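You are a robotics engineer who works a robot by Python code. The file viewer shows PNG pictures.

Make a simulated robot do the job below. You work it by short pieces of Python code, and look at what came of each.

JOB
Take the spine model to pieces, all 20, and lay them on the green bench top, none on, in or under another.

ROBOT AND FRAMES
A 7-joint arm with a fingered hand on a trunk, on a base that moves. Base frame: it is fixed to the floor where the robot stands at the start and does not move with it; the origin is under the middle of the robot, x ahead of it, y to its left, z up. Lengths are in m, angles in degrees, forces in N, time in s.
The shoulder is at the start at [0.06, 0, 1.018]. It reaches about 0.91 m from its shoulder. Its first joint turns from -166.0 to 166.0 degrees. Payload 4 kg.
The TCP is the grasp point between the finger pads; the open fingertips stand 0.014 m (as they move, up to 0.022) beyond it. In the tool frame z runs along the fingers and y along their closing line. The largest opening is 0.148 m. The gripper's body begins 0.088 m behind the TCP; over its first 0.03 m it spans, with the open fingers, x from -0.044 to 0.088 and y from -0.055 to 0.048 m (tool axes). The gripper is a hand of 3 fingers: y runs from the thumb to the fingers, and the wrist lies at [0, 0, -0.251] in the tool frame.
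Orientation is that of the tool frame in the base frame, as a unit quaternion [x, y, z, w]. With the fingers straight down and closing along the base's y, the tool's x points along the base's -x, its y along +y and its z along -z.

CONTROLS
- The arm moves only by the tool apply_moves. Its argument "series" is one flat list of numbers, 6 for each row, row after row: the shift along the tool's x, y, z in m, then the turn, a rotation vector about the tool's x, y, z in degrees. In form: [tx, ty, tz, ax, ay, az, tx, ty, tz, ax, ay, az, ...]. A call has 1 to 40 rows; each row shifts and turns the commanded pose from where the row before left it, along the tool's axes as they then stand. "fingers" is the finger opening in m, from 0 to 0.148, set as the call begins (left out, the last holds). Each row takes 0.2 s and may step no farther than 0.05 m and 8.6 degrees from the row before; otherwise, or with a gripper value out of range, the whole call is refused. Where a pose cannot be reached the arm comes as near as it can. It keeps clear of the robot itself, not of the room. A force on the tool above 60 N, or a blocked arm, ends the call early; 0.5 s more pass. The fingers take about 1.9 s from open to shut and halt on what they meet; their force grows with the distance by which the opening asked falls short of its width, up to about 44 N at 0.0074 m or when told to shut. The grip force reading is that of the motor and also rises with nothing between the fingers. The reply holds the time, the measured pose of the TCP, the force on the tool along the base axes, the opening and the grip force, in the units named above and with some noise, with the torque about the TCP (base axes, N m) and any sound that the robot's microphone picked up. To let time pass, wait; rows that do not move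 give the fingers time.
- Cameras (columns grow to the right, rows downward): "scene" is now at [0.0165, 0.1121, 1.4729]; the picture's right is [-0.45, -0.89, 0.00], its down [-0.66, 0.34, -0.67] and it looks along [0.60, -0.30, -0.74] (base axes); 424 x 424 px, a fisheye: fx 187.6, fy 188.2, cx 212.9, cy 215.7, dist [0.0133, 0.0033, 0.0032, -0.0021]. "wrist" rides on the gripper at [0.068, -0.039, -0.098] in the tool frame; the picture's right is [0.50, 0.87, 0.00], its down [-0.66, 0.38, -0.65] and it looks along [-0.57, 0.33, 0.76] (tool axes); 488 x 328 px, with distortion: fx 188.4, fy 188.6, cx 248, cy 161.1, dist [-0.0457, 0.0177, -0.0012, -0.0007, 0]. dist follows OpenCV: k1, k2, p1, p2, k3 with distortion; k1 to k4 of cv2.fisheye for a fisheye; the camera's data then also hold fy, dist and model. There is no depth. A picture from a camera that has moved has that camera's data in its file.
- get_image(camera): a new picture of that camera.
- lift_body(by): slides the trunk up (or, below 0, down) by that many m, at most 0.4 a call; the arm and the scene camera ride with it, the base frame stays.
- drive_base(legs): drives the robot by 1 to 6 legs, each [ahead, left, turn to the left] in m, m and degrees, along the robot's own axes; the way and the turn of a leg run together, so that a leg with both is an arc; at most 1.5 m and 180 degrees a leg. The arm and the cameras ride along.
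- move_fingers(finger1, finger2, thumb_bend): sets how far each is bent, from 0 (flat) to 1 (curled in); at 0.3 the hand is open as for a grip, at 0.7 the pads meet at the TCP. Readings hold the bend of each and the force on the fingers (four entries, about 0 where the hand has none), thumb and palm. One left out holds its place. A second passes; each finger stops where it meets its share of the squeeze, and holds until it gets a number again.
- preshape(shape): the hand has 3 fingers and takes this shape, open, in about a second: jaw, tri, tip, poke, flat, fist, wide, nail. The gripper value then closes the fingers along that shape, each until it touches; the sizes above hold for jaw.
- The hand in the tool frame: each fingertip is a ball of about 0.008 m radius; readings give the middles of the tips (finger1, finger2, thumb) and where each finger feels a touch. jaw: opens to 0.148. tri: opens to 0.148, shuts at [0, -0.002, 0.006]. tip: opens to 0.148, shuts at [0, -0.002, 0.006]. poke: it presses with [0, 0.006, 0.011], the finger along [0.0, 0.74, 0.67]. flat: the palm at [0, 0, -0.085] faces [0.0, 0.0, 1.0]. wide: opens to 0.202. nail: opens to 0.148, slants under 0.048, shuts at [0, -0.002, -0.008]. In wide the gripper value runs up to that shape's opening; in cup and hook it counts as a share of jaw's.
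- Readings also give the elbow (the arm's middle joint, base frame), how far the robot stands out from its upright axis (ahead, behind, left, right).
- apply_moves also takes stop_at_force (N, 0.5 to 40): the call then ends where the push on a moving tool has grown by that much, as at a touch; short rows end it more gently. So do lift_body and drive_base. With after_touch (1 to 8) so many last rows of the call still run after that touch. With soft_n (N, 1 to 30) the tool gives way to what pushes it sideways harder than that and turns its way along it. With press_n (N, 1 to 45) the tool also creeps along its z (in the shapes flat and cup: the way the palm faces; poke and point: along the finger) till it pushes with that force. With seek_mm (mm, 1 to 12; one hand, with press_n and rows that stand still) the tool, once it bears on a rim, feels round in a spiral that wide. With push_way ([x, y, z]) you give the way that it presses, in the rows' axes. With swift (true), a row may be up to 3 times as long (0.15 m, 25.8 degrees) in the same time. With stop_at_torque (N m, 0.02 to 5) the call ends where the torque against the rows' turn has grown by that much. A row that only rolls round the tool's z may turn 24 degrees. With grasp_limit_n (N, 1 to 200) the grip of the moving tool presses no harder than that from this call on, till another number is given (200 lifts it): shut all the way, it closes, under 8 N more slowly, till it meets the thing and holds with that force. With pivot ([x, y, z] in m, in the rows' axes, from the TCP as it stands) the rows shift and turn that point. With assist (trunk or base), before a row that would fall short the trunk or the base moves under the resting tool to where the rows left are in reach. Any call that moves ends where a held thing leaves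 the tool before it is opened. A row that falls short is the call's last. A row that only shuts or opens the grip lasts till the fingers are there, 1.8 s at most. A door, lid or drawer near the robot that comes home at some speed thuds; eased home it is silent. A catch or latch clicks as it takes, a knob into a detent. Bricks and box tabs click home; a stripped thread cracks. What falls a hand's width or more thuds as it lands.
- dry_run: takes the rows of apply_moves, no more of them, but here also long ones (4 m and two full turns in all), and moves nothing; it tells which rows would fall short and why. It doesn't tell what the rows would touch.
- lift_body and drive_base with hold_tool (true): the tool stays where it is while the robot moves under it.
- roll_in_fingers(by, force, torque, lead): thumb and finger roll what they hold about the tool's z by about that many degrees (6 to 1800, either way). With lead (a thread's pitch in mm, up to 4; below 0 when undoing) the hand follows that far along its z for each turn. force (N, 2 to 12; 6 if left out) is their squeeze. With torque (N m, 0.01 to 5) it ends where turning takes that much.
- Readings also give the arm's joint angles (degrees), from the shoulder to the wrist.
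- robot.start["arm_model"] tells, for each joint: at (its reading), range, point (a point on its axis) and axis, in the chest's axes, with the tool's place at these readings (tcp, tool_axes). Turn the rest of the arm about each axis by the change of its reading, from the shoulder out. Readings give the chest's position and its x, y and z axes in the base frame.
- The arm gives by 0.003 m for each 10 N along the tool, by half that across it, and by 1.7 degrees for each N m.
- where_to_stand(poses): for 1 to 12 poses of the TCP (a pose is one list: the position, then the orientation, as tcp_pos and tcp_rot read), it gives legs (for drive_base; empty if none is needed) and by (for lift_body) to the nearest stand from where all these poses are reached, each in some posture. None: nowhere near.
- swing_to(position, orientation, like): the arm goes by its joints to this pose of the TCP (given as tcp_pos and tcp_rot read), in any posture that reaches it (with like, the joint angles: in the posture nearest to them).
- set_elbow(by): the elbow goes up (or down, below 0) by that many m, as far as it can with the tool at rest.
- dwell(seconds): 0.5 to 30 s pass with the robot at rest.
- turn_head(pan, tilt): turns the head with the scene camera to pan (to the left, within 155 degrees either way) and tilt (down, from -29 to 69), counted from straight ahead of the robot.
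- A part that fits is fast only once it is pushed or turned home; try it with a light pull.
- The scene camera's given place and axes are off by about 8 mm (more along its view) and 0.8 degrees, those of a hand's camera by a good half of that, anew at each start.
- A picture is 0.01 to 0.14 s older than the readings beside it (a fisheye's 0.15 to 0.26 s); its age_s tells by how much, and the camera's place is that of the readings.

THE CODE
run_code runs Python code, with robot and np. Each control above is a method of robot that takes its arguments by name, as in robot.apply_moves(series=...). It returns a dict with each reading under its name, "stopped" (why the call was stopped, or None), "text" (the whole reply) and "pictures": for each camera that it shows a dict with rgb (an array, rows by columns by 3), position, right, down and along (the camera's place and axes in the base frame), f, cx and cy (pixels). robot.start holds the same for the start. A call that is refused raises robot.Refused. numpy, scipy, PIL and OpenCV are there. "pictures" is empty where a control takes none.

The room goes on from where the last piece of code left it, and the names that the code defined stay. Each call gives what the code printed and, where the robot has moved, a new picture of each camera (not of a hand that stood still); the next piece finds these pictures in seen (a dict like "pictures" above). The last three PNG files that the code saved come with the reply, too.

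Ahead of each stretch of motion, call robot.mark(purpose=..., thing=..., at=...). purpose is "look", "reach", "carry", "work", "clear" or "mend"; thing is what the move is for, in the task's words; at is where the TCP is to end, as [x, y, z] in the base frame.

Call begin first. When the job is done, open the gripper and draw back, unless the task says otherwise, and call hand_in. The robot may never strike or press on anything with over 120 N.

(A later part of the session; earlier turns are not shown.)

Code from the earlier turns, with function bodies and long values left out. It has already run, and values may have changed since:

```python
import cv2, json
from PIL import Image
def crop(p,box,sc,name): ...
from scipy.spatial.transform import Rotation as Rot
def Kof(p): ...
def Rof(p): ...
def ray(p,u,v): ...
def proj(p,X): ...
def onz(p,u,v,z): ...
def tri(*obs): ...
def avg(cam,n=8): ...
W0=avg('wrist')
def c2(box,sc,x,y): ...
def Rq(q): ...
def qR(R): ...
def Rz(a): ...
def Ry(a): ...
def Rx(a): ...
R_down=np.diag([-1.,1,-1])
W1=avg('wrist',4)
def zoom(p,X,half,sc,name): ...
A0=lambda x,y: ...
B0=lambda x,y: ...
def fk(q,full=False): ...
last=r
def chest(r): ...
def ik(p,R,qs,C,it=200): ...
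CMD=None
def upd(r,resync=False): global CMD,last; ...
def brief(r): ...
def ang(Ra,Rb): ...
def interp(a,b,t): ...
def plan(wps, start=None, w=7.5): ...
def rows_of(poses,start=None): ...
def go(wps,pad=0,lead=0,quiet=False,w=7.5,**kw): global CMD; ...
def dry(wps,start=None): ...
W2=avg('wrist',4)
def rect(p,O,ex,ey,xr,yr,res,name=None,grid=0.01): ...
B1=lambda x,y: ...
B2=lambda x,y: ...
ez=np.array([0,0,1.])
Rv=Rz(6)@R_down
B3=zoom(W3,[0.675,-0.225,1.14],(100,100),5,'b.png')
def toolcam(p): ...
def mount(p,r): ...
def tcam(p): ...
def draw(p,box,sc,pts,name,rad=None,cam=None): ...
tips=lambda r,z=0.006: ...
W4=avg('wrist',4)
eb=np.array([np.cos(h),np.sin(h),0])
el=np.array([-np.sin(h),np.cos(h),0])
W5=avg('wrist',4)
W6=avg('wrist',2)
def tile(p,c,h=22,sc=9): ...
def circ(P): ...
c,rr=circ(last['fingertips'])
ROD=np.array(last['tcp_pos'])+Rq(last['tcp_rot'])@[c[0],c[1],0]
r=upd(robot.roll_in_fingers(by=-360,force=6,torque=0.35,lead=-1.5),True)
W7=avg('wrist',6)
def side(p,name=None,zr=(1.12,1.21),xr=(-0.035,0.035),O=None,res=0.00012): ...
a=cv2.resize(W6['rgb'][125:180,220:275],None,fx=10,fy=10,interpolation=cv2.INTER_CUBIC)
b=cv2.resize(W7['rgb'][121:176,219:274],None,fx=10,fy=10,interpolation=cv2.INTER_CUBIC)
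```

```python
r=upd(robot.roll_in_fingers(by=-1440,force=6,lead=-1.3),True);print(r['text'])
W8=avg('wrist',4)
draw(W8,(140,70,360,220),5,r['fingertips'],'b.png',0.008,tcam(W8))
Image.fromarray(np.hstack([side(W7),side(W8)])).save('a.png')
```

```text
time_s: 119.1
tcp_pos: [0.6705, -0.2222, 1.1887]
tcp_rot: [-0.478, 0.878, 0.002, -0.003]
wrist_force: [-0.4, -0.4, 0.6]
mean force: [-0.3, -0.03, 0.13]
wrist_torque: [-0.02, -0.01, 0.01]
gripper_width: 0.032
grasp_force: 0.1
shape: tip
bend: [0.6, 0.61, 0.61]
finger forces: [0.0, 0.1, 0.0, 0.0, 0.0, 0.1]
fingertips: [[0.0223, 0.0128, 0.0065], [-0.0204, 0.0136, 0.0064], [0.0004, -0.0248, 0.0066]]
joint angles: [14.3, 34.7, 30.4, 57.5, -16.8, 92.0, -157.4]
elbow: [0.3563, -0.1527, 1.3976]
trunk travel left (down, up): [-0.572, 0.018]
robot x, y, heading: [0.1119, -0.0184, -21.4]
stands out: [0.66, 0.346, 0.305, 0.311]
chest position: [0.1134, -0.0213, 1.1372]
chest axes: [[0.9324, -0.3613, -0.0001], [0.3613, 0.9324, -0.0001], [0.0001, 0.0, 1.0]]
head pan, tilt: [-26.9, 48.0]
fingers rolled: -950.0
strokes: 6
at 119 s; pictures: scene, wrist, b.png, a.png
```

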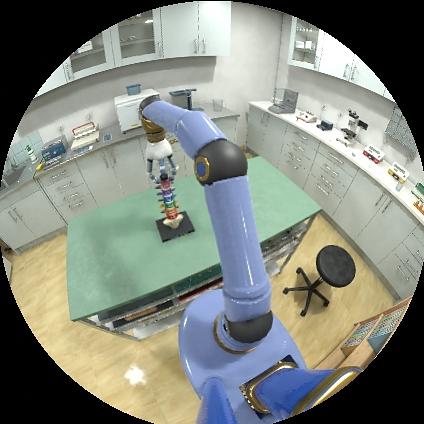

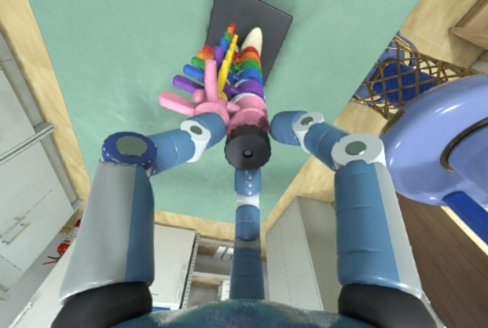

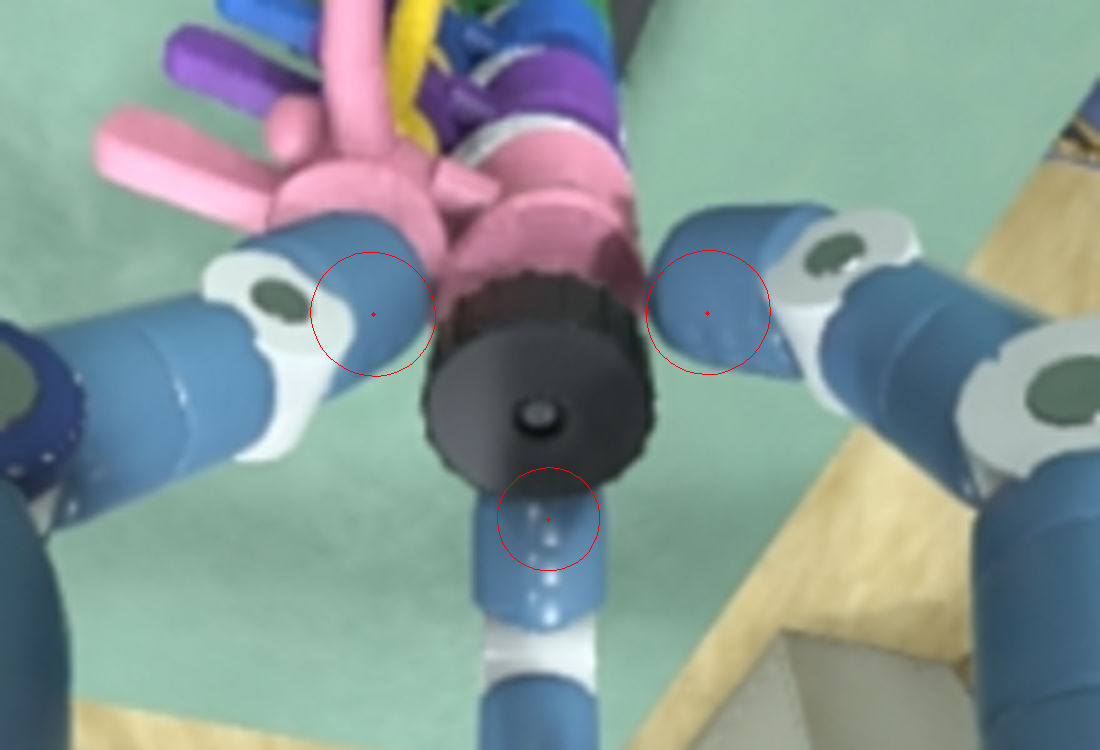

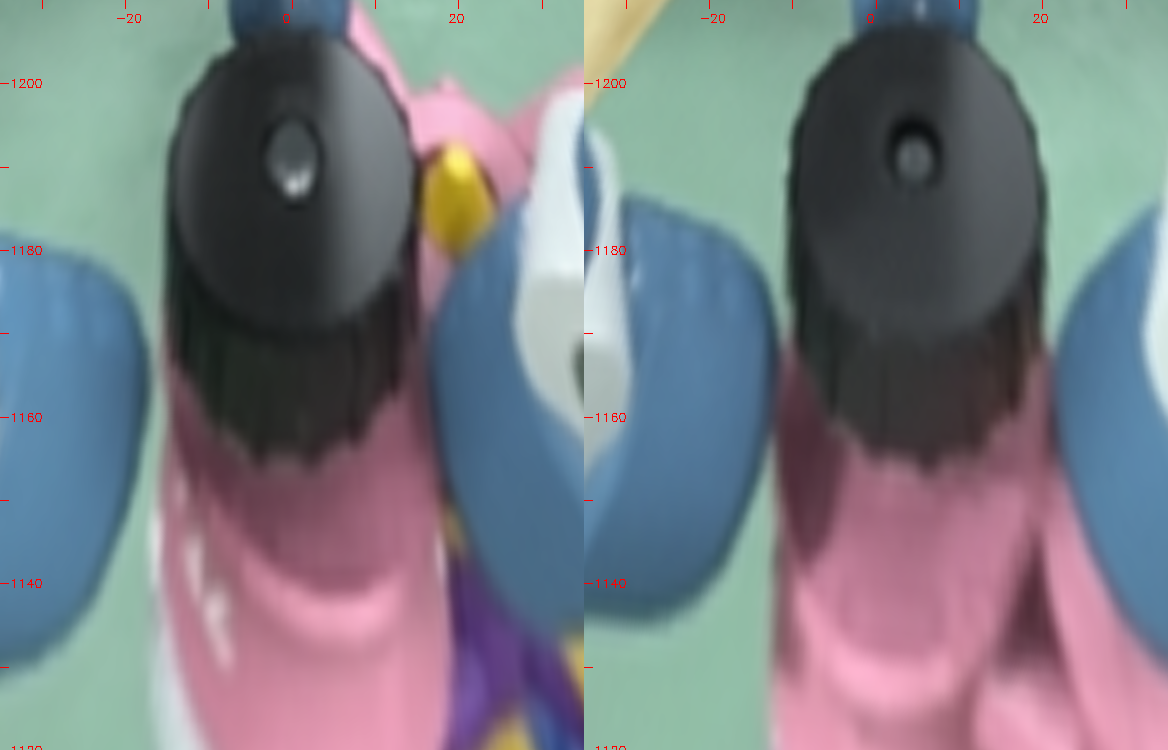

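```python
print({k:v for k,v in r.items() if k not in('text','pictures')})
print(tri((W7,*c2((140,70),5,533,415)),(W8,*c2((140,70),5,540,415))))
```

```text
{'stopped': None, 'time_s': 119.1, 'tcp_pos': [0.6705, -0.2222, 1.1887], 'tcp_rot': [-0.478, 0.878, 0.002, -0.003], 'wrist_force': [-0.4, -0.4, 0.6], 'mean force': [-0.3, -0.03, 0.13], 'wrist_torque': [-0.02, -0.01, 0.01], 'gripper_width': 0.032, 'grasp_force': 0.1, 'shape': 'tip', 'bend': [0.6, 0.61, 0.61], 'finger forces': [0.0, 0.1, 0.0, 0.0, 0.0, 0.1], 'fingertips': [[0.0223, 0.0128, 0.0065], [-0.0204, 0.0136, 0.0064], [0.0004, -0.0248, 0.0066]], 'joint angles': [14.3, 34.7, 30.4, 57.5, -16.8, 92.0, -157.4], 'elbow': [0.3563, -0.1527, 1.3976], 'trunk travel left (down, up)': [-0.572, 0.018], 'robot x, y, heading': [0.1119, -0.0184, -21.4], 'stands out': [0.66, 0.346, 0.305, 0.311], 'chest position': [0.1134, -0.0213, 1.1372], 'chest axes': [[0.9324, -0.3613, -0.0001], [0.3613, 0.9324, -0.0001], [0.0001, 0.0, 1.0]], 'head pan, tilt': [-26.9, 48.0], 'fingers rolled': -950.0, 'strokes': 6}
(array([ 0.6708, -0.2213,  1.1852]), [0.0011, 0.0011])
at 119 s; pictures: none, as the robot has not moved
```

```python
r=upd(robot.roll_in_fingers(by=-1440,force=6,lead=-1.3),True);print(r['stopped']);print(r['text'])
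W9=avg('wrist',4)
draw(W9,(140,70,360,220),5,r['fingertips'],'b.png',0.008,tcam(W9))
O=np.array([0.6704,-0.2224,0])
Image.fromarray(np.hstack([side(W8,O=O),side(W9,O=O)])).save('a.png')
```

```text
it has come off its thread and is still held
time_s: 136.3
tcp_pos: [0.6719, -0.2231, 1.1961]
tcp_rot: [-0.478, 0.878, 0.002, -0.006]
wrist_force: [-0.4, -0.1, -0.5]
wrist_torque: [0.0, -0.01, -0.02]
gripper_width: 0.0241
grasp_force: 6.3
shape: tip
bend: [0.63, 0.63, 0.64]
finger forces: [5.5, 6.3, 0.0, 0.0, 6.0, 0.0]
fingertips: [[0.0183, 0.0124, 0.0055], [-0.017, 0.0105, 0.0058], [0.0002, -0.0191, 0.0062]]
touch: [[0.0124, 0.008, 0.0062], [-0.0123, 0.0085, 0.0062], [-0.0002, -0.0143, 0.006]]
joint angles: [13.6, 35.1, 30.0, 55.6, -17.0, 93.5, -157.5]
elbow: [0.36, -0.153, 1.3964]
trunk travel left (down, up): [-0.573, 0.017]
robot x, y, heading: [0.112, -0.0184, -21.4]
stands out: [0.657, 0.346, 0.305, 0.311]
chest position: [0.1134, -0.0213, 1.1372]
chest axes: [[0.9324, -0.3613, -0.0001], [0.3613, 0.9324, -0.0001], [0.0001, 0.0, 1.0]]
head pan, tilt: [-26.9, 48.0]
fingers rolled: -180.0
strokes: 2
stopped: it has come off its thread and is still held
at 136 s; pictures: scene, wrist, b.png, a.png
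```

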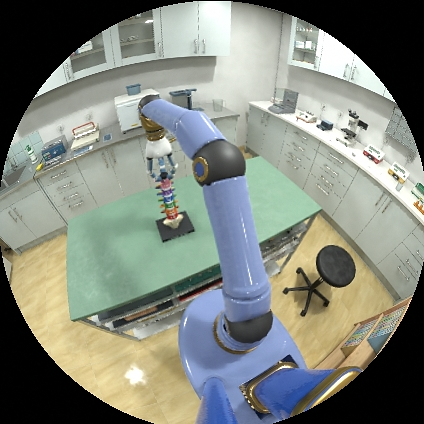

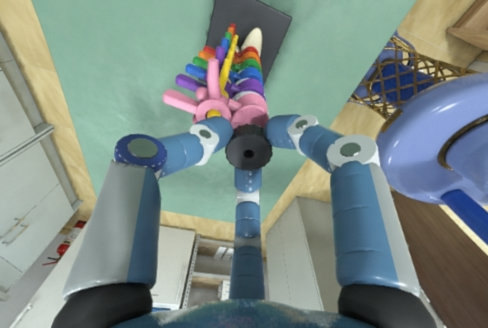

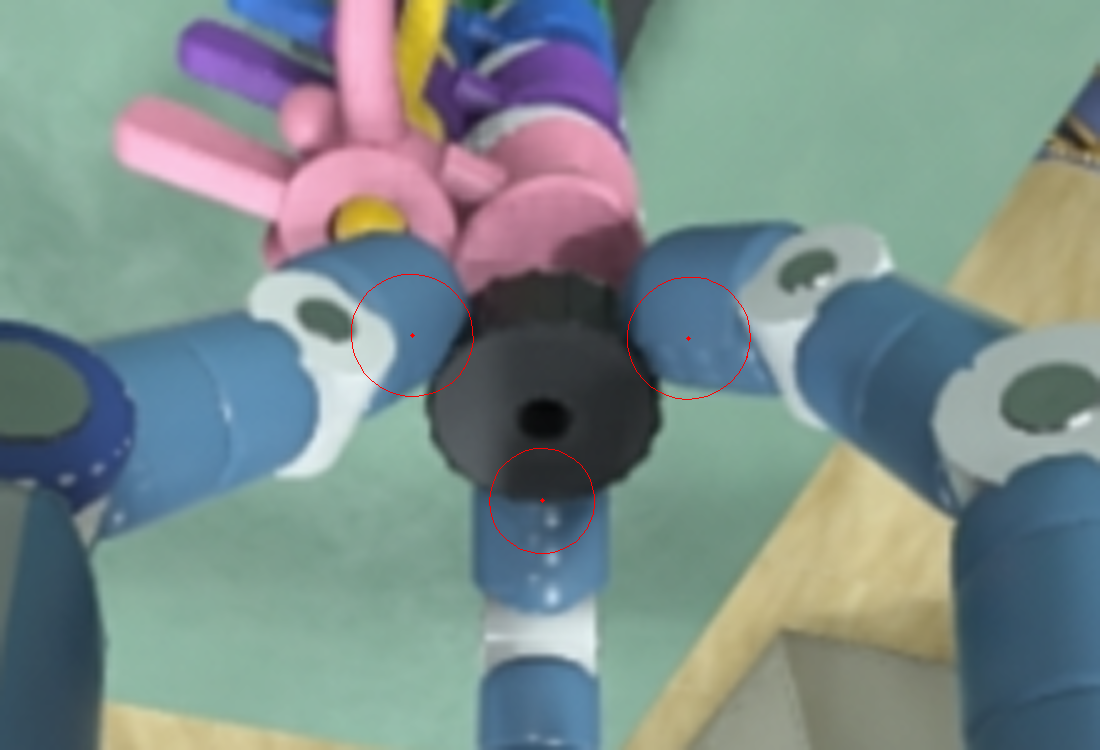

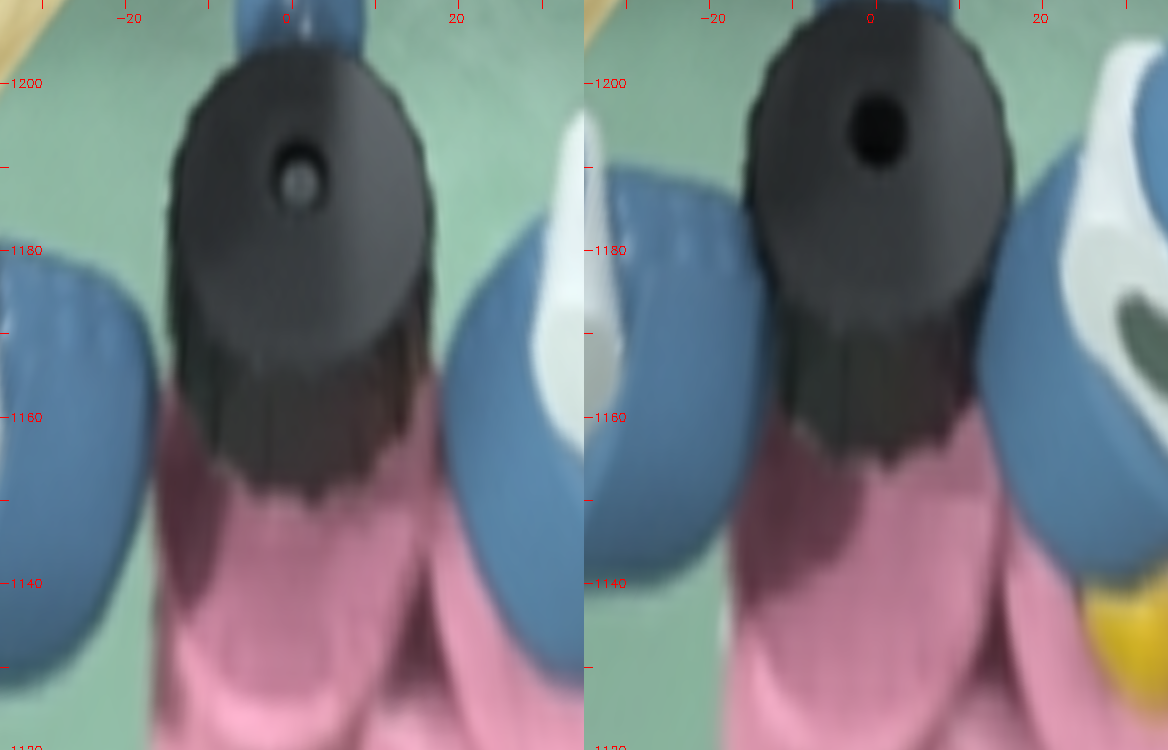

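```python
ROD=np.array([0.6706,-0.2224,0.])
hb=np.radians(-21);en=np.array([np.cos(hb),np.sin(hb),0]);et=np.array([-np.sin(hb),np.cos(hb),0])
def bp(n,t,z): return ROD+n*en+t*et+z*ez
def tobp(X): d=np.array(X)-ROD;return np.array([d@en,d@et,d[2]])
Rn=Rz(57.1)@R_down;Rp=Rz(20)@R_down
robot.mark(purpose="carry",thing="nut of the spine model",at=list(bp(0.05,-0.19,0.90)))
wp=[([0.671,-0.2226,1.232],Rn,0.015,0.012),(bp(0.04,-0.19,1.21),Rz(35)@R_down,0.045,0.08),(bp(0.05,-0.19,0.922),Rp,0.048)]
dry(wp)
r=go(wp)
W10=avg('wrist',4)
crop(W10,(150,100,420,310),4,'a.png')
print(r['text'])
```

```text
13 every row is in reach
fingertips at the last pose, as now bent (base frame): [[0.629, -0.413, 0.915], [0.662, -0.401, 0.915], [0.656, -0.435, 0.915]]
t 139.4 stop None p [0.6497, -0.4155, 0.922] F [0.2, 0.6, 0.5] T [-0.01, 0.02, 0.0] w 0.0237 g 5.2 bend [0.63, 0.63, 0.64] ff [4.8, 5.2, 0.1, 0.1, 5.1, 0.0] q [25.8, 58.7, 19.1, 60.0, -18.2, 63.8, -138.5]
  > ['touch: [[0.012, 0.0081, 0.0055], [-0.0121, 0.0087, 0.0061], [-0.0003, -0.0143, 0.0056]]', "joints allow a turn about the tool's z of: [340.0, -40.0]"]
  err mm [0.5 2.2 0. ] deg 0.23 rows 13
time_s: 139.4
tcp_pos: [0.6497, -0.4155, 0.922]
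tcp_rot: [-0.174, 0.985, -0.002, 0.0]
wrist_force: [0.2, 0.6, 0.5]
wrist_torque: [-0.01, 0.02, 0.0]
gripper_width: 0.0237
grasp_force: 5.2
shape: tip
bend: [0.63, 0.63, 0.64]
finger forces: [4.8, 5.2, 0.1, 0.1, 5.1, 0.0]
fingertips: [[0.0183, 0.0124, 0.0055], [-0.017, 0.0105, 0.0058], [0.0002, -0.0191, 0.0062]]
touch: [[0.012, 0.0081, 0.0055], [-0.0121, 0.0087, 0.0061], [-0.0003, -0.0143, 0.0056]]
joint angles: [25.8, 58.7, 19.1, 60.0, -18.2, 63.8, -138.5]
elbow: [0.3881, -0.2602, 1.2833]
joints allow a turn about the tool's z of: [340.0, -40.0]
trunk travel left (down, up): [-0.573, 0.017]
robot x, y, heading: [0.1119, -0.0184, -21.4]
stands out: [0.694, 0.346, 0.305, 0.311]
chest position: [0.1133, -0.0213, 1.1373]
chest axes: [[0.9324, -0.3613, 0.0], [0.3613, 0.9324, 0.0], [0.0, 0.0, 1.0]]
head pan, tilt: [-26.9, 48.0]
at 139 s; pictures: scene, wrist, a.png
```

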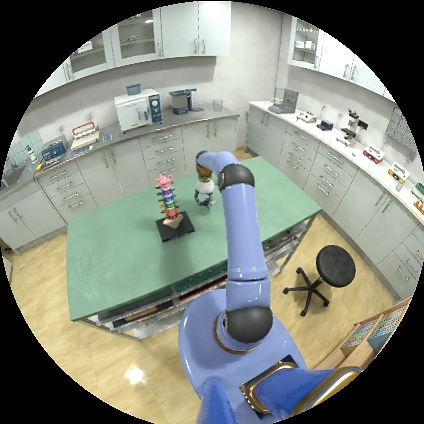

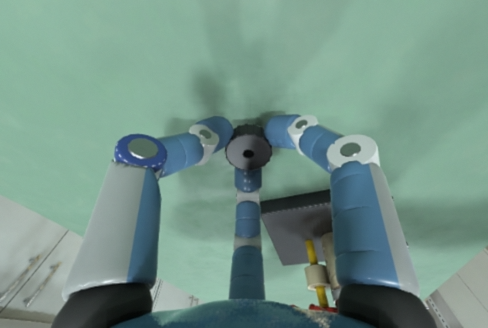

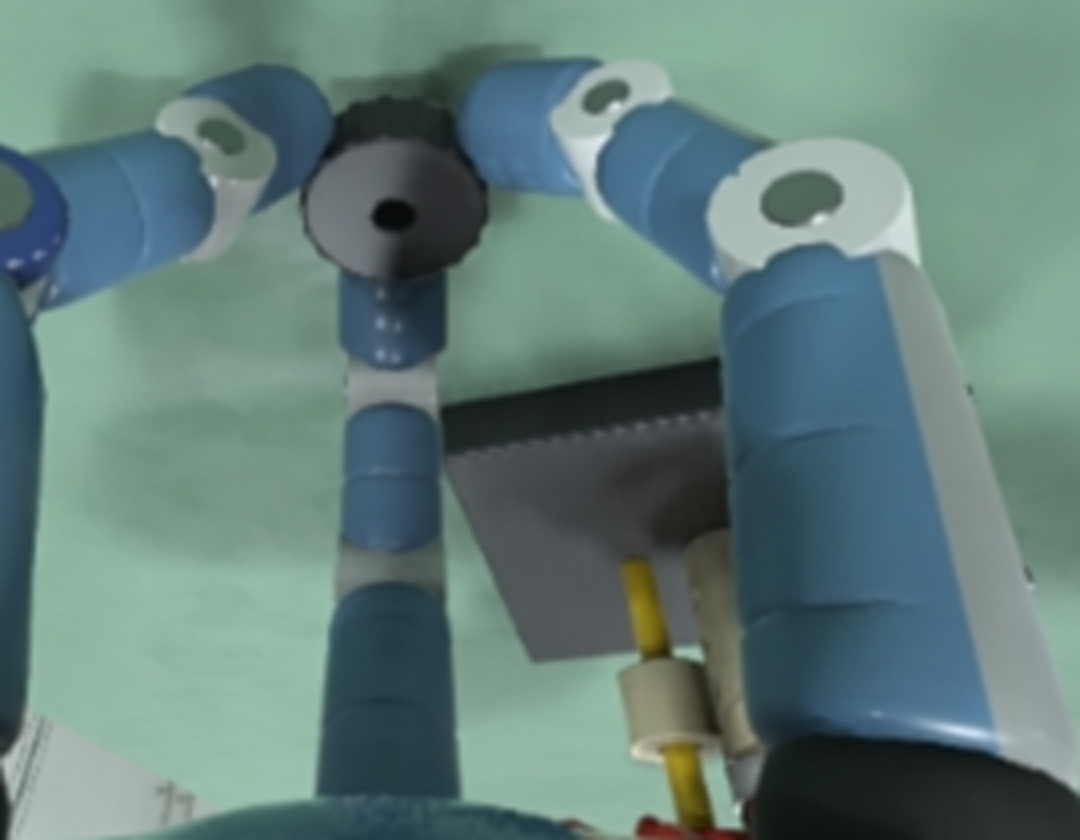

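```python
B10=lambda x,y:c2((150,100),4,x,y)
print('BR top',tri((W2,*B2(204,183)),(W4,*B3(263,148)),(W10,*B10(447,457))))
X=tri((W2,*B2(204,183)),(W4,*B3(263,148)),(W10,*B10(447,457)))[0]
o,d=ray(W10,*B10(442,410));t=((X-o)[:2]@d[:2])/(d[:2]@d[:2]);print('bottom',o+t*d)
p0=CMD[0].copy()
wp=[(p0+[0,0,-0.012],Rp,0.005),(p0+[0,0,-0.034],Rp,0.0018)]
r=go(wp,stop_at_force=1.5);print(r['text'])
```

```text
BR top (array([ 0.7038, -0.326 ,  0.8979]), [0.0017, 0.0005, 0.0013])
bottom [ 0.7052 -0.327   0.8825]
t 142.5 stop stopped in row 13: the force on the tool changed by as much as was asked; the commanded pose now lies on the row's line, as far along as the tool got p [0.6496, -0.4176, 0.8957] F [-0.3, -0.2, 0.8] T [0.05, -0.02, -0.05] w 0.0233 g 4.8 bend [0.63, 0.63, 0.64] ff [4.7, 5.7, 0.1, 0.1, 5.7, 0.0] q [25.8, 60.9, 18.7, 60.3, -18.7, 61.1, -138.5]
  > ['touch: [[0.0129, 0.0083, 0.0061], [-0.0118, 0.0077, 0.0058], [-0.0004, -0.0136, 0.0056]]', "joints allow a turn about the tool's z of: [340.0, -40.0]", "stopped in row 13: the force on the tool changed by as much as was asked; the commanded pose now lies on the row's line, as far along as the tool got"]
  err mm [0.4 0.1 7.7] deg 0.26 rows 16
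time_s: 142.5
tcp_pos: [0.6496, -0.4176, 0.8957]
tcp_rot: [-0.174, 0.985, -0.002, 0.001]
wrist_force: [-0.3, -0.2, 0.8]
wrist_torque: [0.05, -0.02, -0.05]
gripper_width: 0.0233
grasp_force: 4.8
shape: tip
bend: [0.63, 0.63, 0.64]
finger forces: [4.7, 5.7, 0.1, 0.1, 5.7, 0.0]
fingertips: [[0.0183, 0.0124, 0.0055], [-0.0175, 0.01, 0.0059], [-0.0002, -0.0198, 0.0047]]
touch: [[0.0129, 0.0083, 0.0061], [-0.0118, 0.0077, 0.0058], [-0.0004, -0.0136, 0.0056]]
joint angles: [25.8, 60.9, 18.7, 60.3, -18.7, 61.1, -138.5]
elbow: [0.3895, -0.2616, 1.2718]
joints allow a turn about the tool's z of: [340.0, -40.0]
trunk travel left (down, up): [-0.573, 0.017]
robot x, y, heading: [0.1119, -0.0184, -21.4]
stands out: [0.694, 0.346, 0.305, 0.311]
chest position: [0.1133, -0.0214, 1.1372]
chest axes: [[0.9324, -0.3614, -0.0001], [0.3614, 0.9324, 0.0], [0.0001, 0.0, 1.0]]
head pan, tilt: [-26.9, 48.0]
stopped in row 13: the force on the tool changed by as much as was asked; the commanded pose now lies on the row's line, as far along as the tool got
at 142 s; pictures: scene, wrist
```

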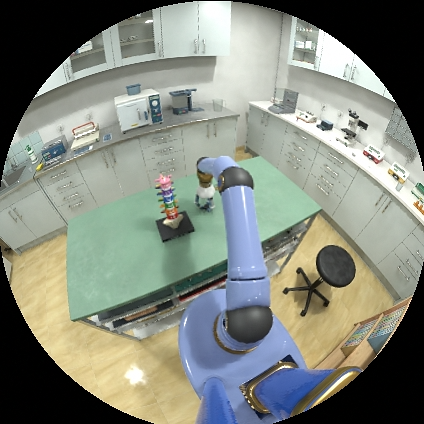

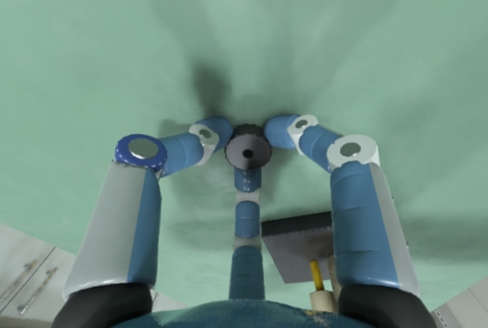

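```python
HB=-25.5
h=np.radians(HB);eb=np.array([np.cos(h),np.sin(h),0]);el=np.array([-np.sin(h),np.cos(h),0])
def mp_(b,l,z): return ROD+b*eb+l*el+z*ez
def tom(X): d=np.array(X,float)-ROD;return np.stack([d@eb,d@el,d[...,2]],-1)
def Rg(tilt=0,yaw=0): return Rz(HB-90+yaw)@R_down@Rx(-tilt)
print(Rg(25)[:,2]@eb,Rg(25)[:,1]@eb)
robot.mark(purpose="clear",thing="nut of the spine model",at=list(CMD[0]+[0,0,0.04]))
r=upd(robot.apply_moves(series=[0]*6,fingers=0.046));brief(r)
robot.mark(purpose="reach",thing="pink vertebra T12",at=list(mp_(0,0,1.157)))
p0=CMD[0].copy()
wp=[(p0+[0,0,0.045],Rp,0.03,0.015),(bp(0.02,-0.17,1.235),Rz(-75)@R_down,0.048,0.07),(mp_(-0.002,0,1.235),Rg(),0.04,0.025),(mp_(-0.002,0,1.195),Rg(),0.025)]
dry(wp)
r=go(wp,fingers=0.07,w=8.2);print(r['fingertips'])
W11=avg('wrist',6)
B11=zoom(W11,mp_(0.015,0,1.14),(90,80),6,'a.png')
```

```text
0.42261826174069944 0.90630778703665
t 143.9 stop None p [0.6496, -0.4175, 0.8953] F [-0.1, -0.8, 0.9] T [0.01, 0.01, 0.01] w 0.0458 g 0.1 bend [0.58, 0.57, 0.58] ff [0.1, 0.0, 0.0, 0.0, 0.1, 0.1] q [25.8, 61.0, 18.7, 60.3, -18.7, 61.2, -138.5]
  > ['mean force: [0.01, 0.1, 0.66]', "joints allow a turn about the tool's z of: [340.0, -40.0]"]
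22 every row is in reach
fingertips at the last pose, as now bent (base frame): [[0.694, -0.204, 1.189], [0.672, -0.254, 1.19], [0.641, -0.209, 1.189]]
t 148.4 stop None p [0.6686, -0.2233, 1.1973] F [-1.1, -1.3, 1.0] T [0.01, 0.02, 0.0] w 0.07 g 0.0 bend [0.51, 0.51, 0.51] ff [0.0, 0.0, 0.0, 0.1, 0.0, 0.0] q [-1.4, 31.7, -0.1, 57.2, 0.2, 91.1, 5.8]
  > ["joints allow a turn about the tool's z of: [180.0, -190.0]"]
  err mm [-0.2 -1.8  2.3] deg 0.21 rows 20
[[0.0368, 0.0221, 0.0064], [-0.0374, 0.022, 0.0051], [0.0003, -0.0426, 0.0055]]
a.png origin 175 42 scale 6
at 148 s; pictures: scene, wrist, a.png
```

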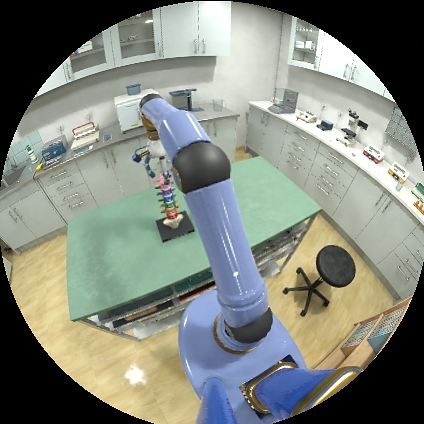

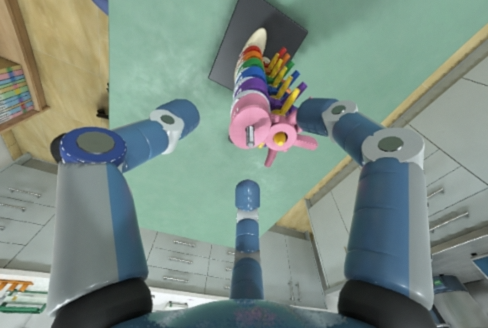

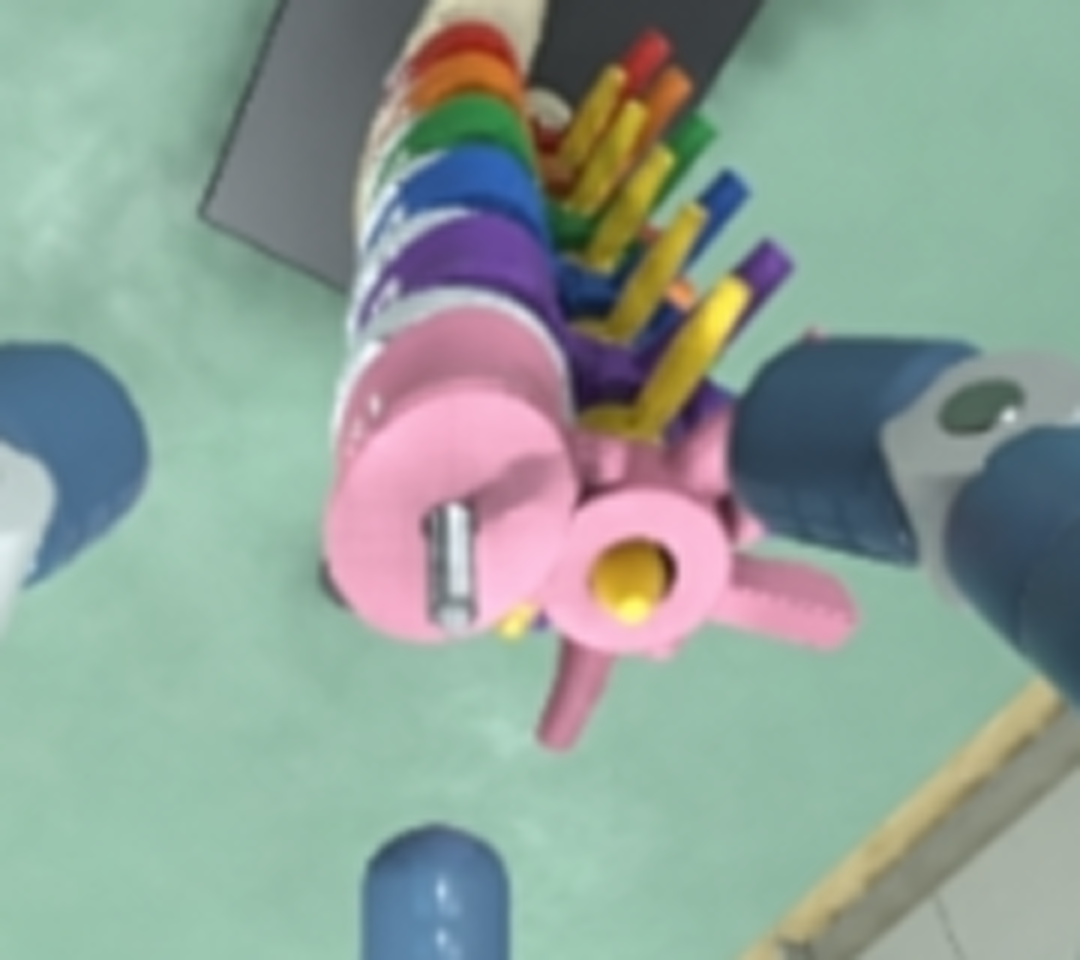

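```python
from scipy.optimize import least_squares
def corr(p,x=None):
    x=CAL if x is None else x
    R=Rof(p);q=dict(p);q['position']=p['position']+R.T@x[:3]
    q['right'],q['down'],q['along']=Rot.from_rotvec(x[3:6]).as_matrix()@R;return q
F5=lambda x,y:c2((140,70),5,x,y)
ims=[]
for p,Xs in [(W8,[mp_(-0.054,-0.08,0.895),mp_(-0.054,0.08,0.895)]),(W11,[mp_(-0.054,-0.08,0.895),mp_(0.08,-0.08,0.895),mp_(0.08,0.08,0.895)])]:
    print([proj(p,X)[0].round(1) for X in Xs])
obs={'rod':[(W2,B2(695,1020)),(W4,B3(525,600)),(W5,F5(543,440)),(W11,B11(455,615))],
 'cord':[(W2,B2(535,945)),(W4,B3(403,607)),(W5,F5(392,438)),(W11,B11(633,612))],
 'FR':[(W0,B0(390,115)),(W1,B1(408,92)),(W2,B2(462,27)),(W11,B11(200,213))],
 'FL':[(W0,B0(620,335)),(W1,B1(663,228)),(W2,B2(620,322)),(W4,B3(729,343)),(W5,F5(755,53))],
 'BR':[(W0,B0(200,258)),(W1,B1(265,258)),(W2,B2(204,183)),(W4,B3(263,148)),(W10,B10(447,457))],
 'tipR':[(W2,B2(422,828)),(W4,B3(255,448)),(W6,F5(207,243)),(W11,B11(557,740))]}
def ba(obs,extra=None,sig=(0.003,0.003,0.005)):
    names=list(obs);X0=np.array([tri(*[(p,*u) for p,u in obs[n]])[0] for n in names])
    def res(x):
        X=x[6:].reshape(-1,3);e=[]
        for n,P in zip(names,X):
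            for p,u in obs[n]:
                d=np.linalg.norm(P-p['position']);e+=list((proj(corr(p,x),P)[0]-u)/np.hypot(0.7,0.0007/d*188))
        e+=list(x[:3]/sig)+list(x[3:6]/np.radians(0.4))+list((X[0,:2]-[0.6706,-0.2224])/0.0008)
        return np.array(e)
    s=least_squares(res,np.r_[np.zeros(6),X0.ravel()],x_scale=0.001,loss='soft_l1',f_scale=2)
    cov=np.linalg.inv(s.jac.T@s.jac);print('cal',s.x[:3]*1000,np.degrees(s.x[3:6]),'sd',np.sqrt(np.diag(cov))[:3]*1000,np.degrees(np.sqrt(np.diag(cov))[3:6]),'rms',np.sqrt(np.mean(s.fun**2)))
    for n,P in zip(names,s.x[6:].reshape(-1,3)): print(n,P,(tom(P)*1000).round(1),[ (proj(corr(p,s.x),P)[0]-u).round(1) for p,u in obs[n]])
    return s.x[:6]
CAL=ba(obs)
a=rect(corr(W11),ROD+[0,0,1.163],eb,el,(-0.03,0.08),(-0.055,0.055),0.00015);b=rect(corr(W2),ROD,eb,ez,(-0.03,0.08),(1.08,1.19),0.00015)
Image.fromarray(np.hstack([a,b[:a.shape[0]]])).save('a.png')
```

```text
[array([294.5,  20.8]), array([256.1, 103.3])]
[array([206.9,  78.2]), array([262.4, 108.8]), array([310. ,  37.2])]
cal [-0.1854  1.7756  3.2533] [ 0.1234 -0.1261  0.0372] sd [0.6119 2.6425 3.1273] [0.1993 0.1697 0.15  ] rms 0.9611995164246636
rod [ 0.6696 -0.2225  1.1885] [  -0.8   -0.5 1188.5] [array([-0.3, -0.4]), array([-0.2, -0.3]), array([0.1, 1.8]), array([ 0.3, -0.1])]
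cord [ 0.6944 -0.2337  1.1696] [  26.3    0.  1169.6] [array([ 0.6, -0.3]), array([-0.5,  0.5]), array([-0.2, -0.2]), array([-0., -0.])]
FR [ 0.5944 -0.2737  0.8892] [-46.6 -79.1 889.2] [array([-1.3,  0.2]), array([-0.5,  0.1]), array([ 3.7, -0.9]), array([ 2.3, -0.4])]
FL [ 0.6536 -0.1288  0.8949] [-55.7  77.2 894.9] [array([0.6, 0.5]), array([0.6, 0.3]), array([-0.5, -0.1]), array([-0.1, -1.1]), array([-0.1,  0.3])]
BR [ 0.7071 -0.3222  0.8959] [ 75.9 -74.3 895.9] [array([-0.7,  0.2]), array([-0.3,  0.9]), array([-0.1,  0.8]), array([ 0.5, -0.2]), array([ 0.4, -0.8])]
tipR [ 0.6897 -0.2701  1.1546] [  37.8  -34.8 1154.6] [array([-0.2, -0.2]), array([-0.5,  0.2]), array([0.1, 0.6]), array([-1. , -0.3])]
at 148 s; pictures: a.png
```

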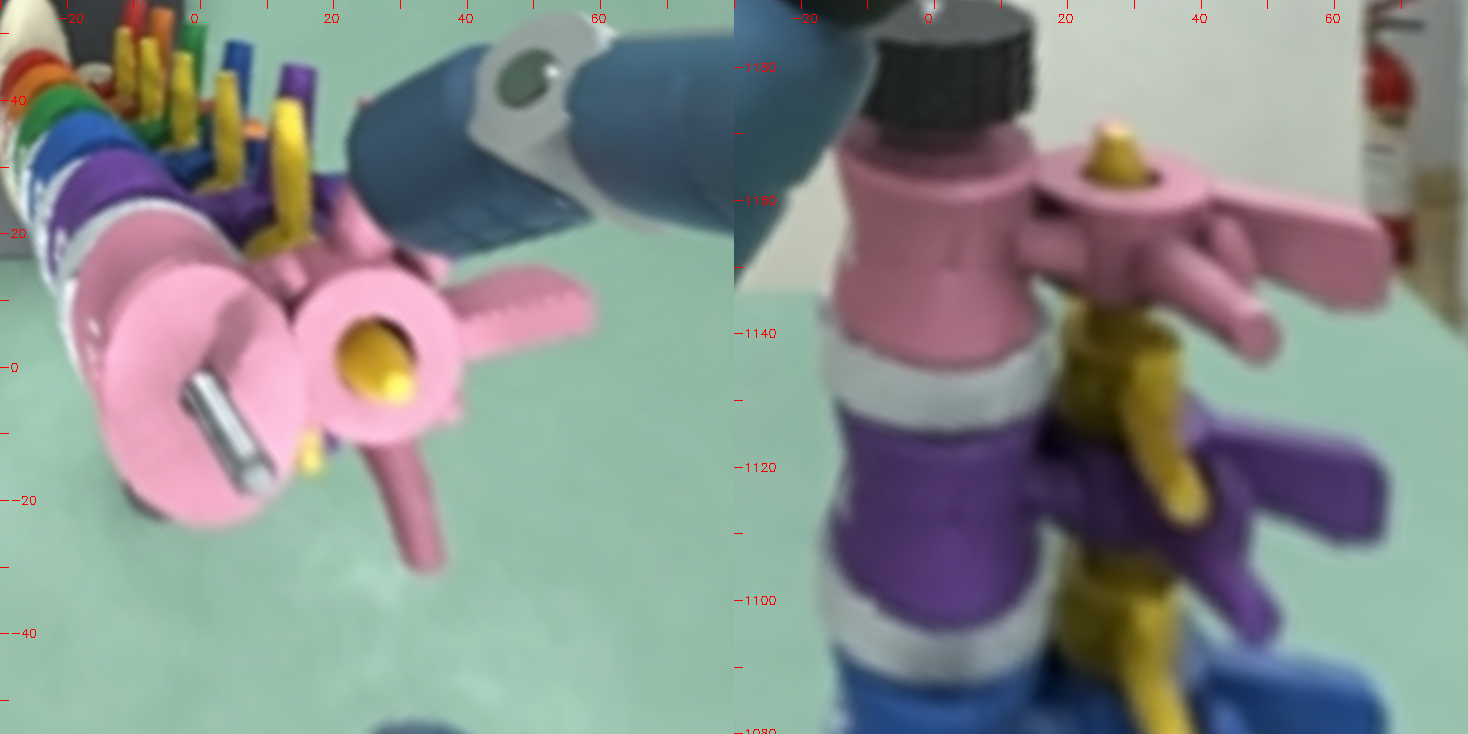

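```python
def tipsm(r):
    R=Rq(r['tcp_rot']);p=np.array(r['tcp_pos'])
    print('  tips(m)',[(tom(p+R@np.array(t))*1000).round(1).tolist() for t in r['fingertips']])
    if r.get('touch'): print('  touch(m)',[None if t is None or len(t)!=3 else (tom(p+R@np.array(t))*1000).round(1).tolist() for t in r['touch']])
r=go([(mp_(-0.005,0,1.1615),Rg(),0.015)],fingers=0.054);tipsm(r)
r=upd(robot.apply_moves(series=[0]*6,fingers=0.0,grasp_limit_n=6));brief(r);tipsm(r)
W12=avg('wrist',2);zoom(corr(W12),mp_(0.015,0,1.155),(80,70),6,'a.png');
```

```text
t 149.6 stop None p [0.666, -0.2213, 1.1631] F [-0.1, 0.2, 0.4] T [0.01, -0.02, -0.04] w 0.0528 g 0.0 bend [0.56, 0.56, 0.56] ff [0.1, 0.0, 0.0, 0.0, 0.0, 0.0] q [-1.5, 30.5, 0.0, 65.2, 0.2, 84.3, 5.9]
  > ["joints allow a turn about the tool's z of: [180.0, -190.0]"]
  err mm [-0.1 -1.1  1.6] deg 0.26 rows 4
  tips(m) [[12.1, 29.3, 1157.0], [13.0, -31.2, 1156.5], [-38.5, -1.3, 1156.5]]
t 151.3 stop None p [0.666, -0.2213, 1.1631] F [1.3, 0.6, -0.7] T [-0.02, 0.02, -0.02] w 0.0286 g 6.1 bend [0.61, 0.6, 0.65] ff [4.9, 4.8, 0.0, 0.0, 4.4, 0.0] q [-1.5, 30.5, 0.0, 65.2, 0.2, 84.3, 5.9]
  > ['mean force: [-0.03, -0.1, 0.24]', 'touch: [[0.0161, 0.0094, 0.0063], [-0.018, 0.0104, 0.005], [-0.0003, -0.0107, 0.0066]]', "joints allow a turn about the tool's z of: [180.0, -190.0]"]
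  tips(m) [[8.6, 20.3, 1157.6], [8.3, -25.0, 1157.2], [-21.8, -1.4, 1157.4]]
  touch(m) [[4.8, 15.1, 1156.9], [5.8, -19.0, 1158.0], [-15.3, -1.3, 1156.5]]
a.png origin 191 84 scale 6
at 151 s; pictures: scene, wrist, a.png
```

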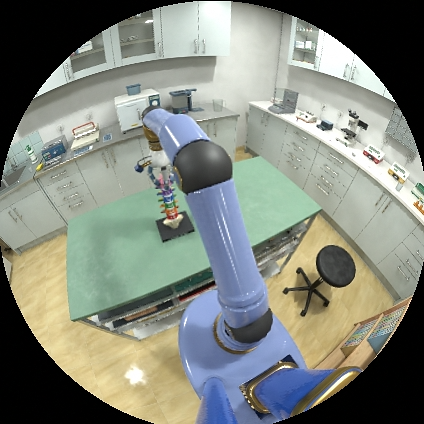

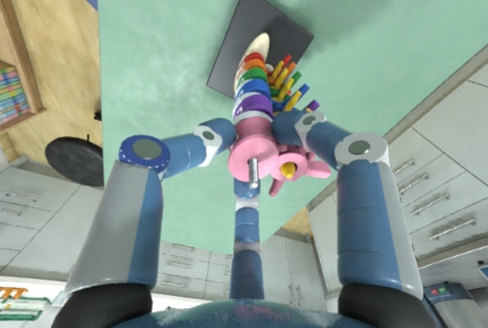

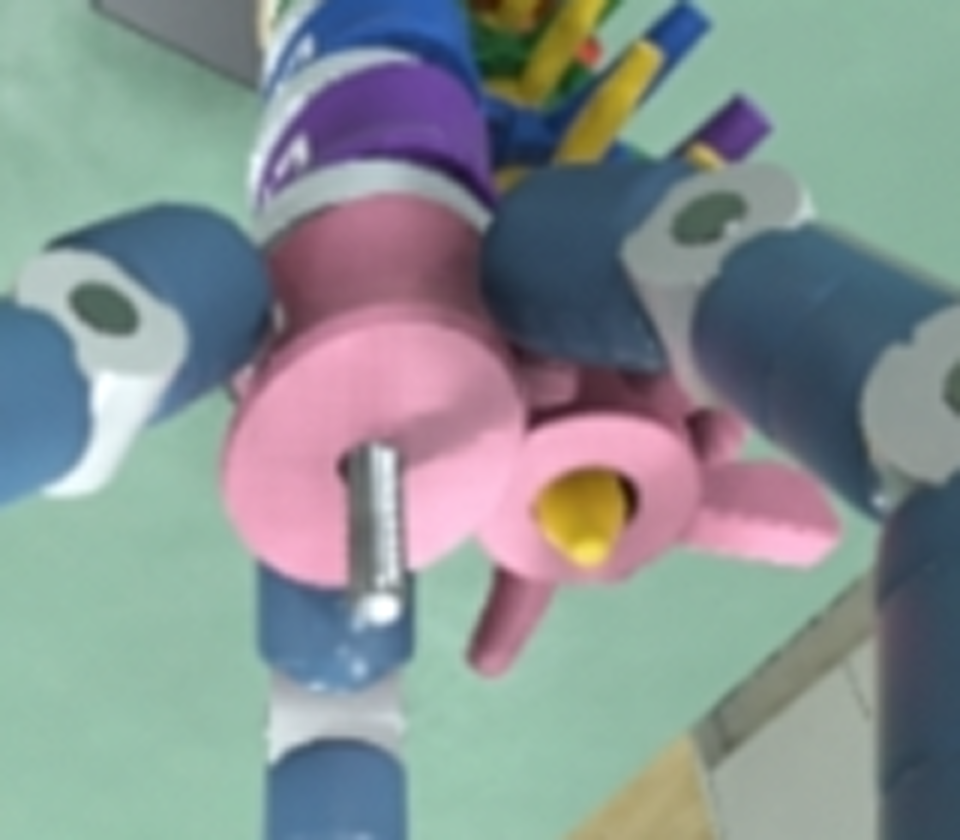

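```python
robot.mark(purpose="carry",thing="pink vertebra T12",at=list(bp(0.02,0.29,0.902)))
p0=CMD[0].copy()
r=go([(p0+[0,0,0.056],Rg(),0.005)],stop_at_force=5);tipsm(r)
W13=avg('wrist',4);B13=zoom(corr(W13),mp_(0.015,0,1.17),(80,80),6,'a.png');
```

```text
t 154.2 stop None p [0.6675, -0.2201, 1.218] F [0.3, -0.4, -0.7] T [0.0, -0.02, 0.01] w 0.0278 g 5.3 bend [0.6, 0.6, 0.65] ff [5.6, 5.3, 0.0, 0.1, 4.4, 0.0] q [-1.5, 31.9, 0.0, 53.0, 0.2, 95.1, 6.0]
  > ['touch: [[0.0178, 0.0099, 0.0059], [-0.018, 0.0128, 0.0057], [0.0, -0.0112, 0.0058]]', "joints allow a turn about the tool's z of: [180.0, -190.0]"]
  err mm [1.4 0.1 0.5] deg 0.26 rows 13
  tips(m) [[9.4, 22.1, 1212.5], [9.8, -23.4, 1212.2], [-21.0, 0.4, 1212.3]]
  touch(m) [[6.1, 18.6, 1212.2], [9.0, -17.2, 1212.2], [-15.0, 0.8, 1212.2]]
a.png origin 187 44 scale 6
at 154 s; pictures: scene, wrist, a.png
```

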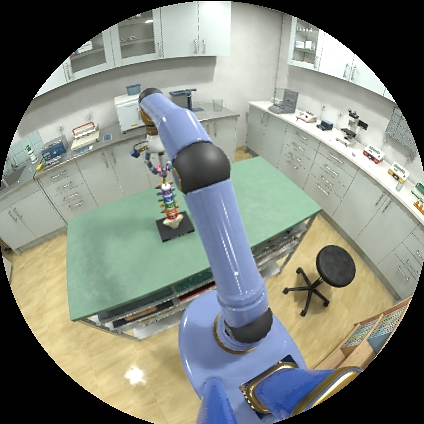

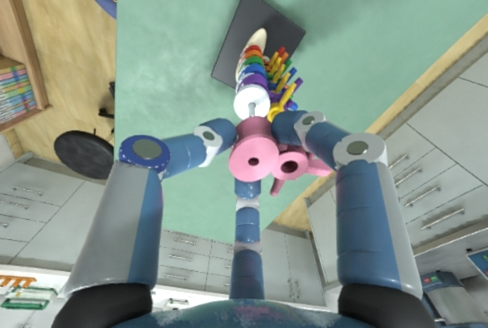

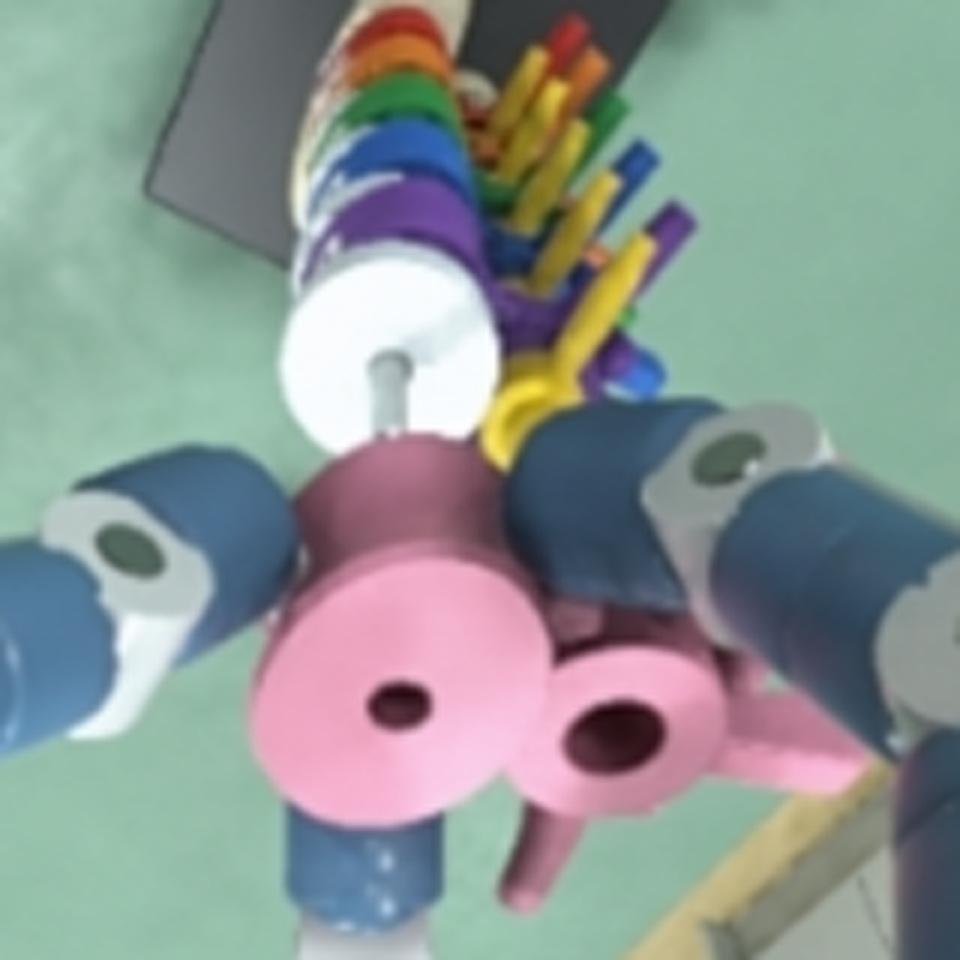

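```python
p0=CMD[0].copy();T=bp(0.02,0.29,0.910)
wp=[(bp(0.0,0.12,1.225),Rg(),0.04,0.06),(bp(0.02,0.29,1.02),Rg(),0.048,0.06),(T,Rg(),0.04)]
dry(wp)
r=go(wp)
r=go([(T+[0,0,-0.016],Rg(),0.002)],stop_at_force=1.5);tipsm(r)
W14=avg('wrist',2);zoom(corr(W14),CMD[0],(100,80),5,'a.png');
```

```text
12 every row is in reach
fingertips at the last pose, as now bent (base frame): [[0.815, 0.056, 0.905], [0.796, 0.014, 0.905], [0.778, 0.049, 0.905]]
t 157.1 stop None p [0.7924, 0.0406, 0.9126] F [0.4, -0.4, -0.2] T [0.01, -0.03, 0.06] w 0.0284 g 5.9 bend [0.61, 0.59, 0.65] ff [6.0, 5.5, 0.1, 0.0, 4.5, 0.1] q [-28.0, 63.1, 2.0, 50.1, -1.7, 66.8, 34.0]
  > ['touch: [[0.0166, 0.0098, 0.0063], [-0.0196, 0.0123, 0.0068], [0.0004, -0.0106, 0.0064]]', "joints allow a turn about the tool's z of: [150.0, -220.0]"]
  err mm [-0.8 -0.6  2.6] deg 0.12 rows 12
t 159.3 stop stopped in row 9: the force on the tool changed by as much as was asked; the commanded pose now lies on the row's line, as far along as the tool got p [0.793, 0.042, 0.8987] F [0.2, -0.2, 1.3] T [-0.03, -0.04, 0.01] w 0.0291 g 5.9 bend [0.61, 0.6, 0.65] ff [6.0, 5.7, 0.0, 0.0, 4.2, 0.2] q [-28.2, 64.5, 1.9, 49.8, -1.7, 65.6, 34.2]
  > ['touch: [[0.0189, 0.0105, 0.0058], [-0.0184, 0.0123, 0.0059], [0.0003, -0.0101, 0.0057]]', "joints allow a turn about the tool's z of: [150.0, -220.0]", "stopped in row 9: the force on the tool changed by as much as was asked; the commanded pose now lies on the row's line, as far along as the tool got"]
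  err mm [-0.2  0.8  4.7] deg 0.26 rows 9
  tips(m) [[9.8, 312.7, 893.2], [10.4, 268.3, 892.5], [-19.6, 291.6, 892.3]]
  touch(m) [[7.1, 310.3, 893.0], [9.0, 273.0, 892.7], [-13.4, 291.7, 893.0]]
a.png origin 148 72 scale 5
at 159 s; pictures: scene, wrist, a.png
```

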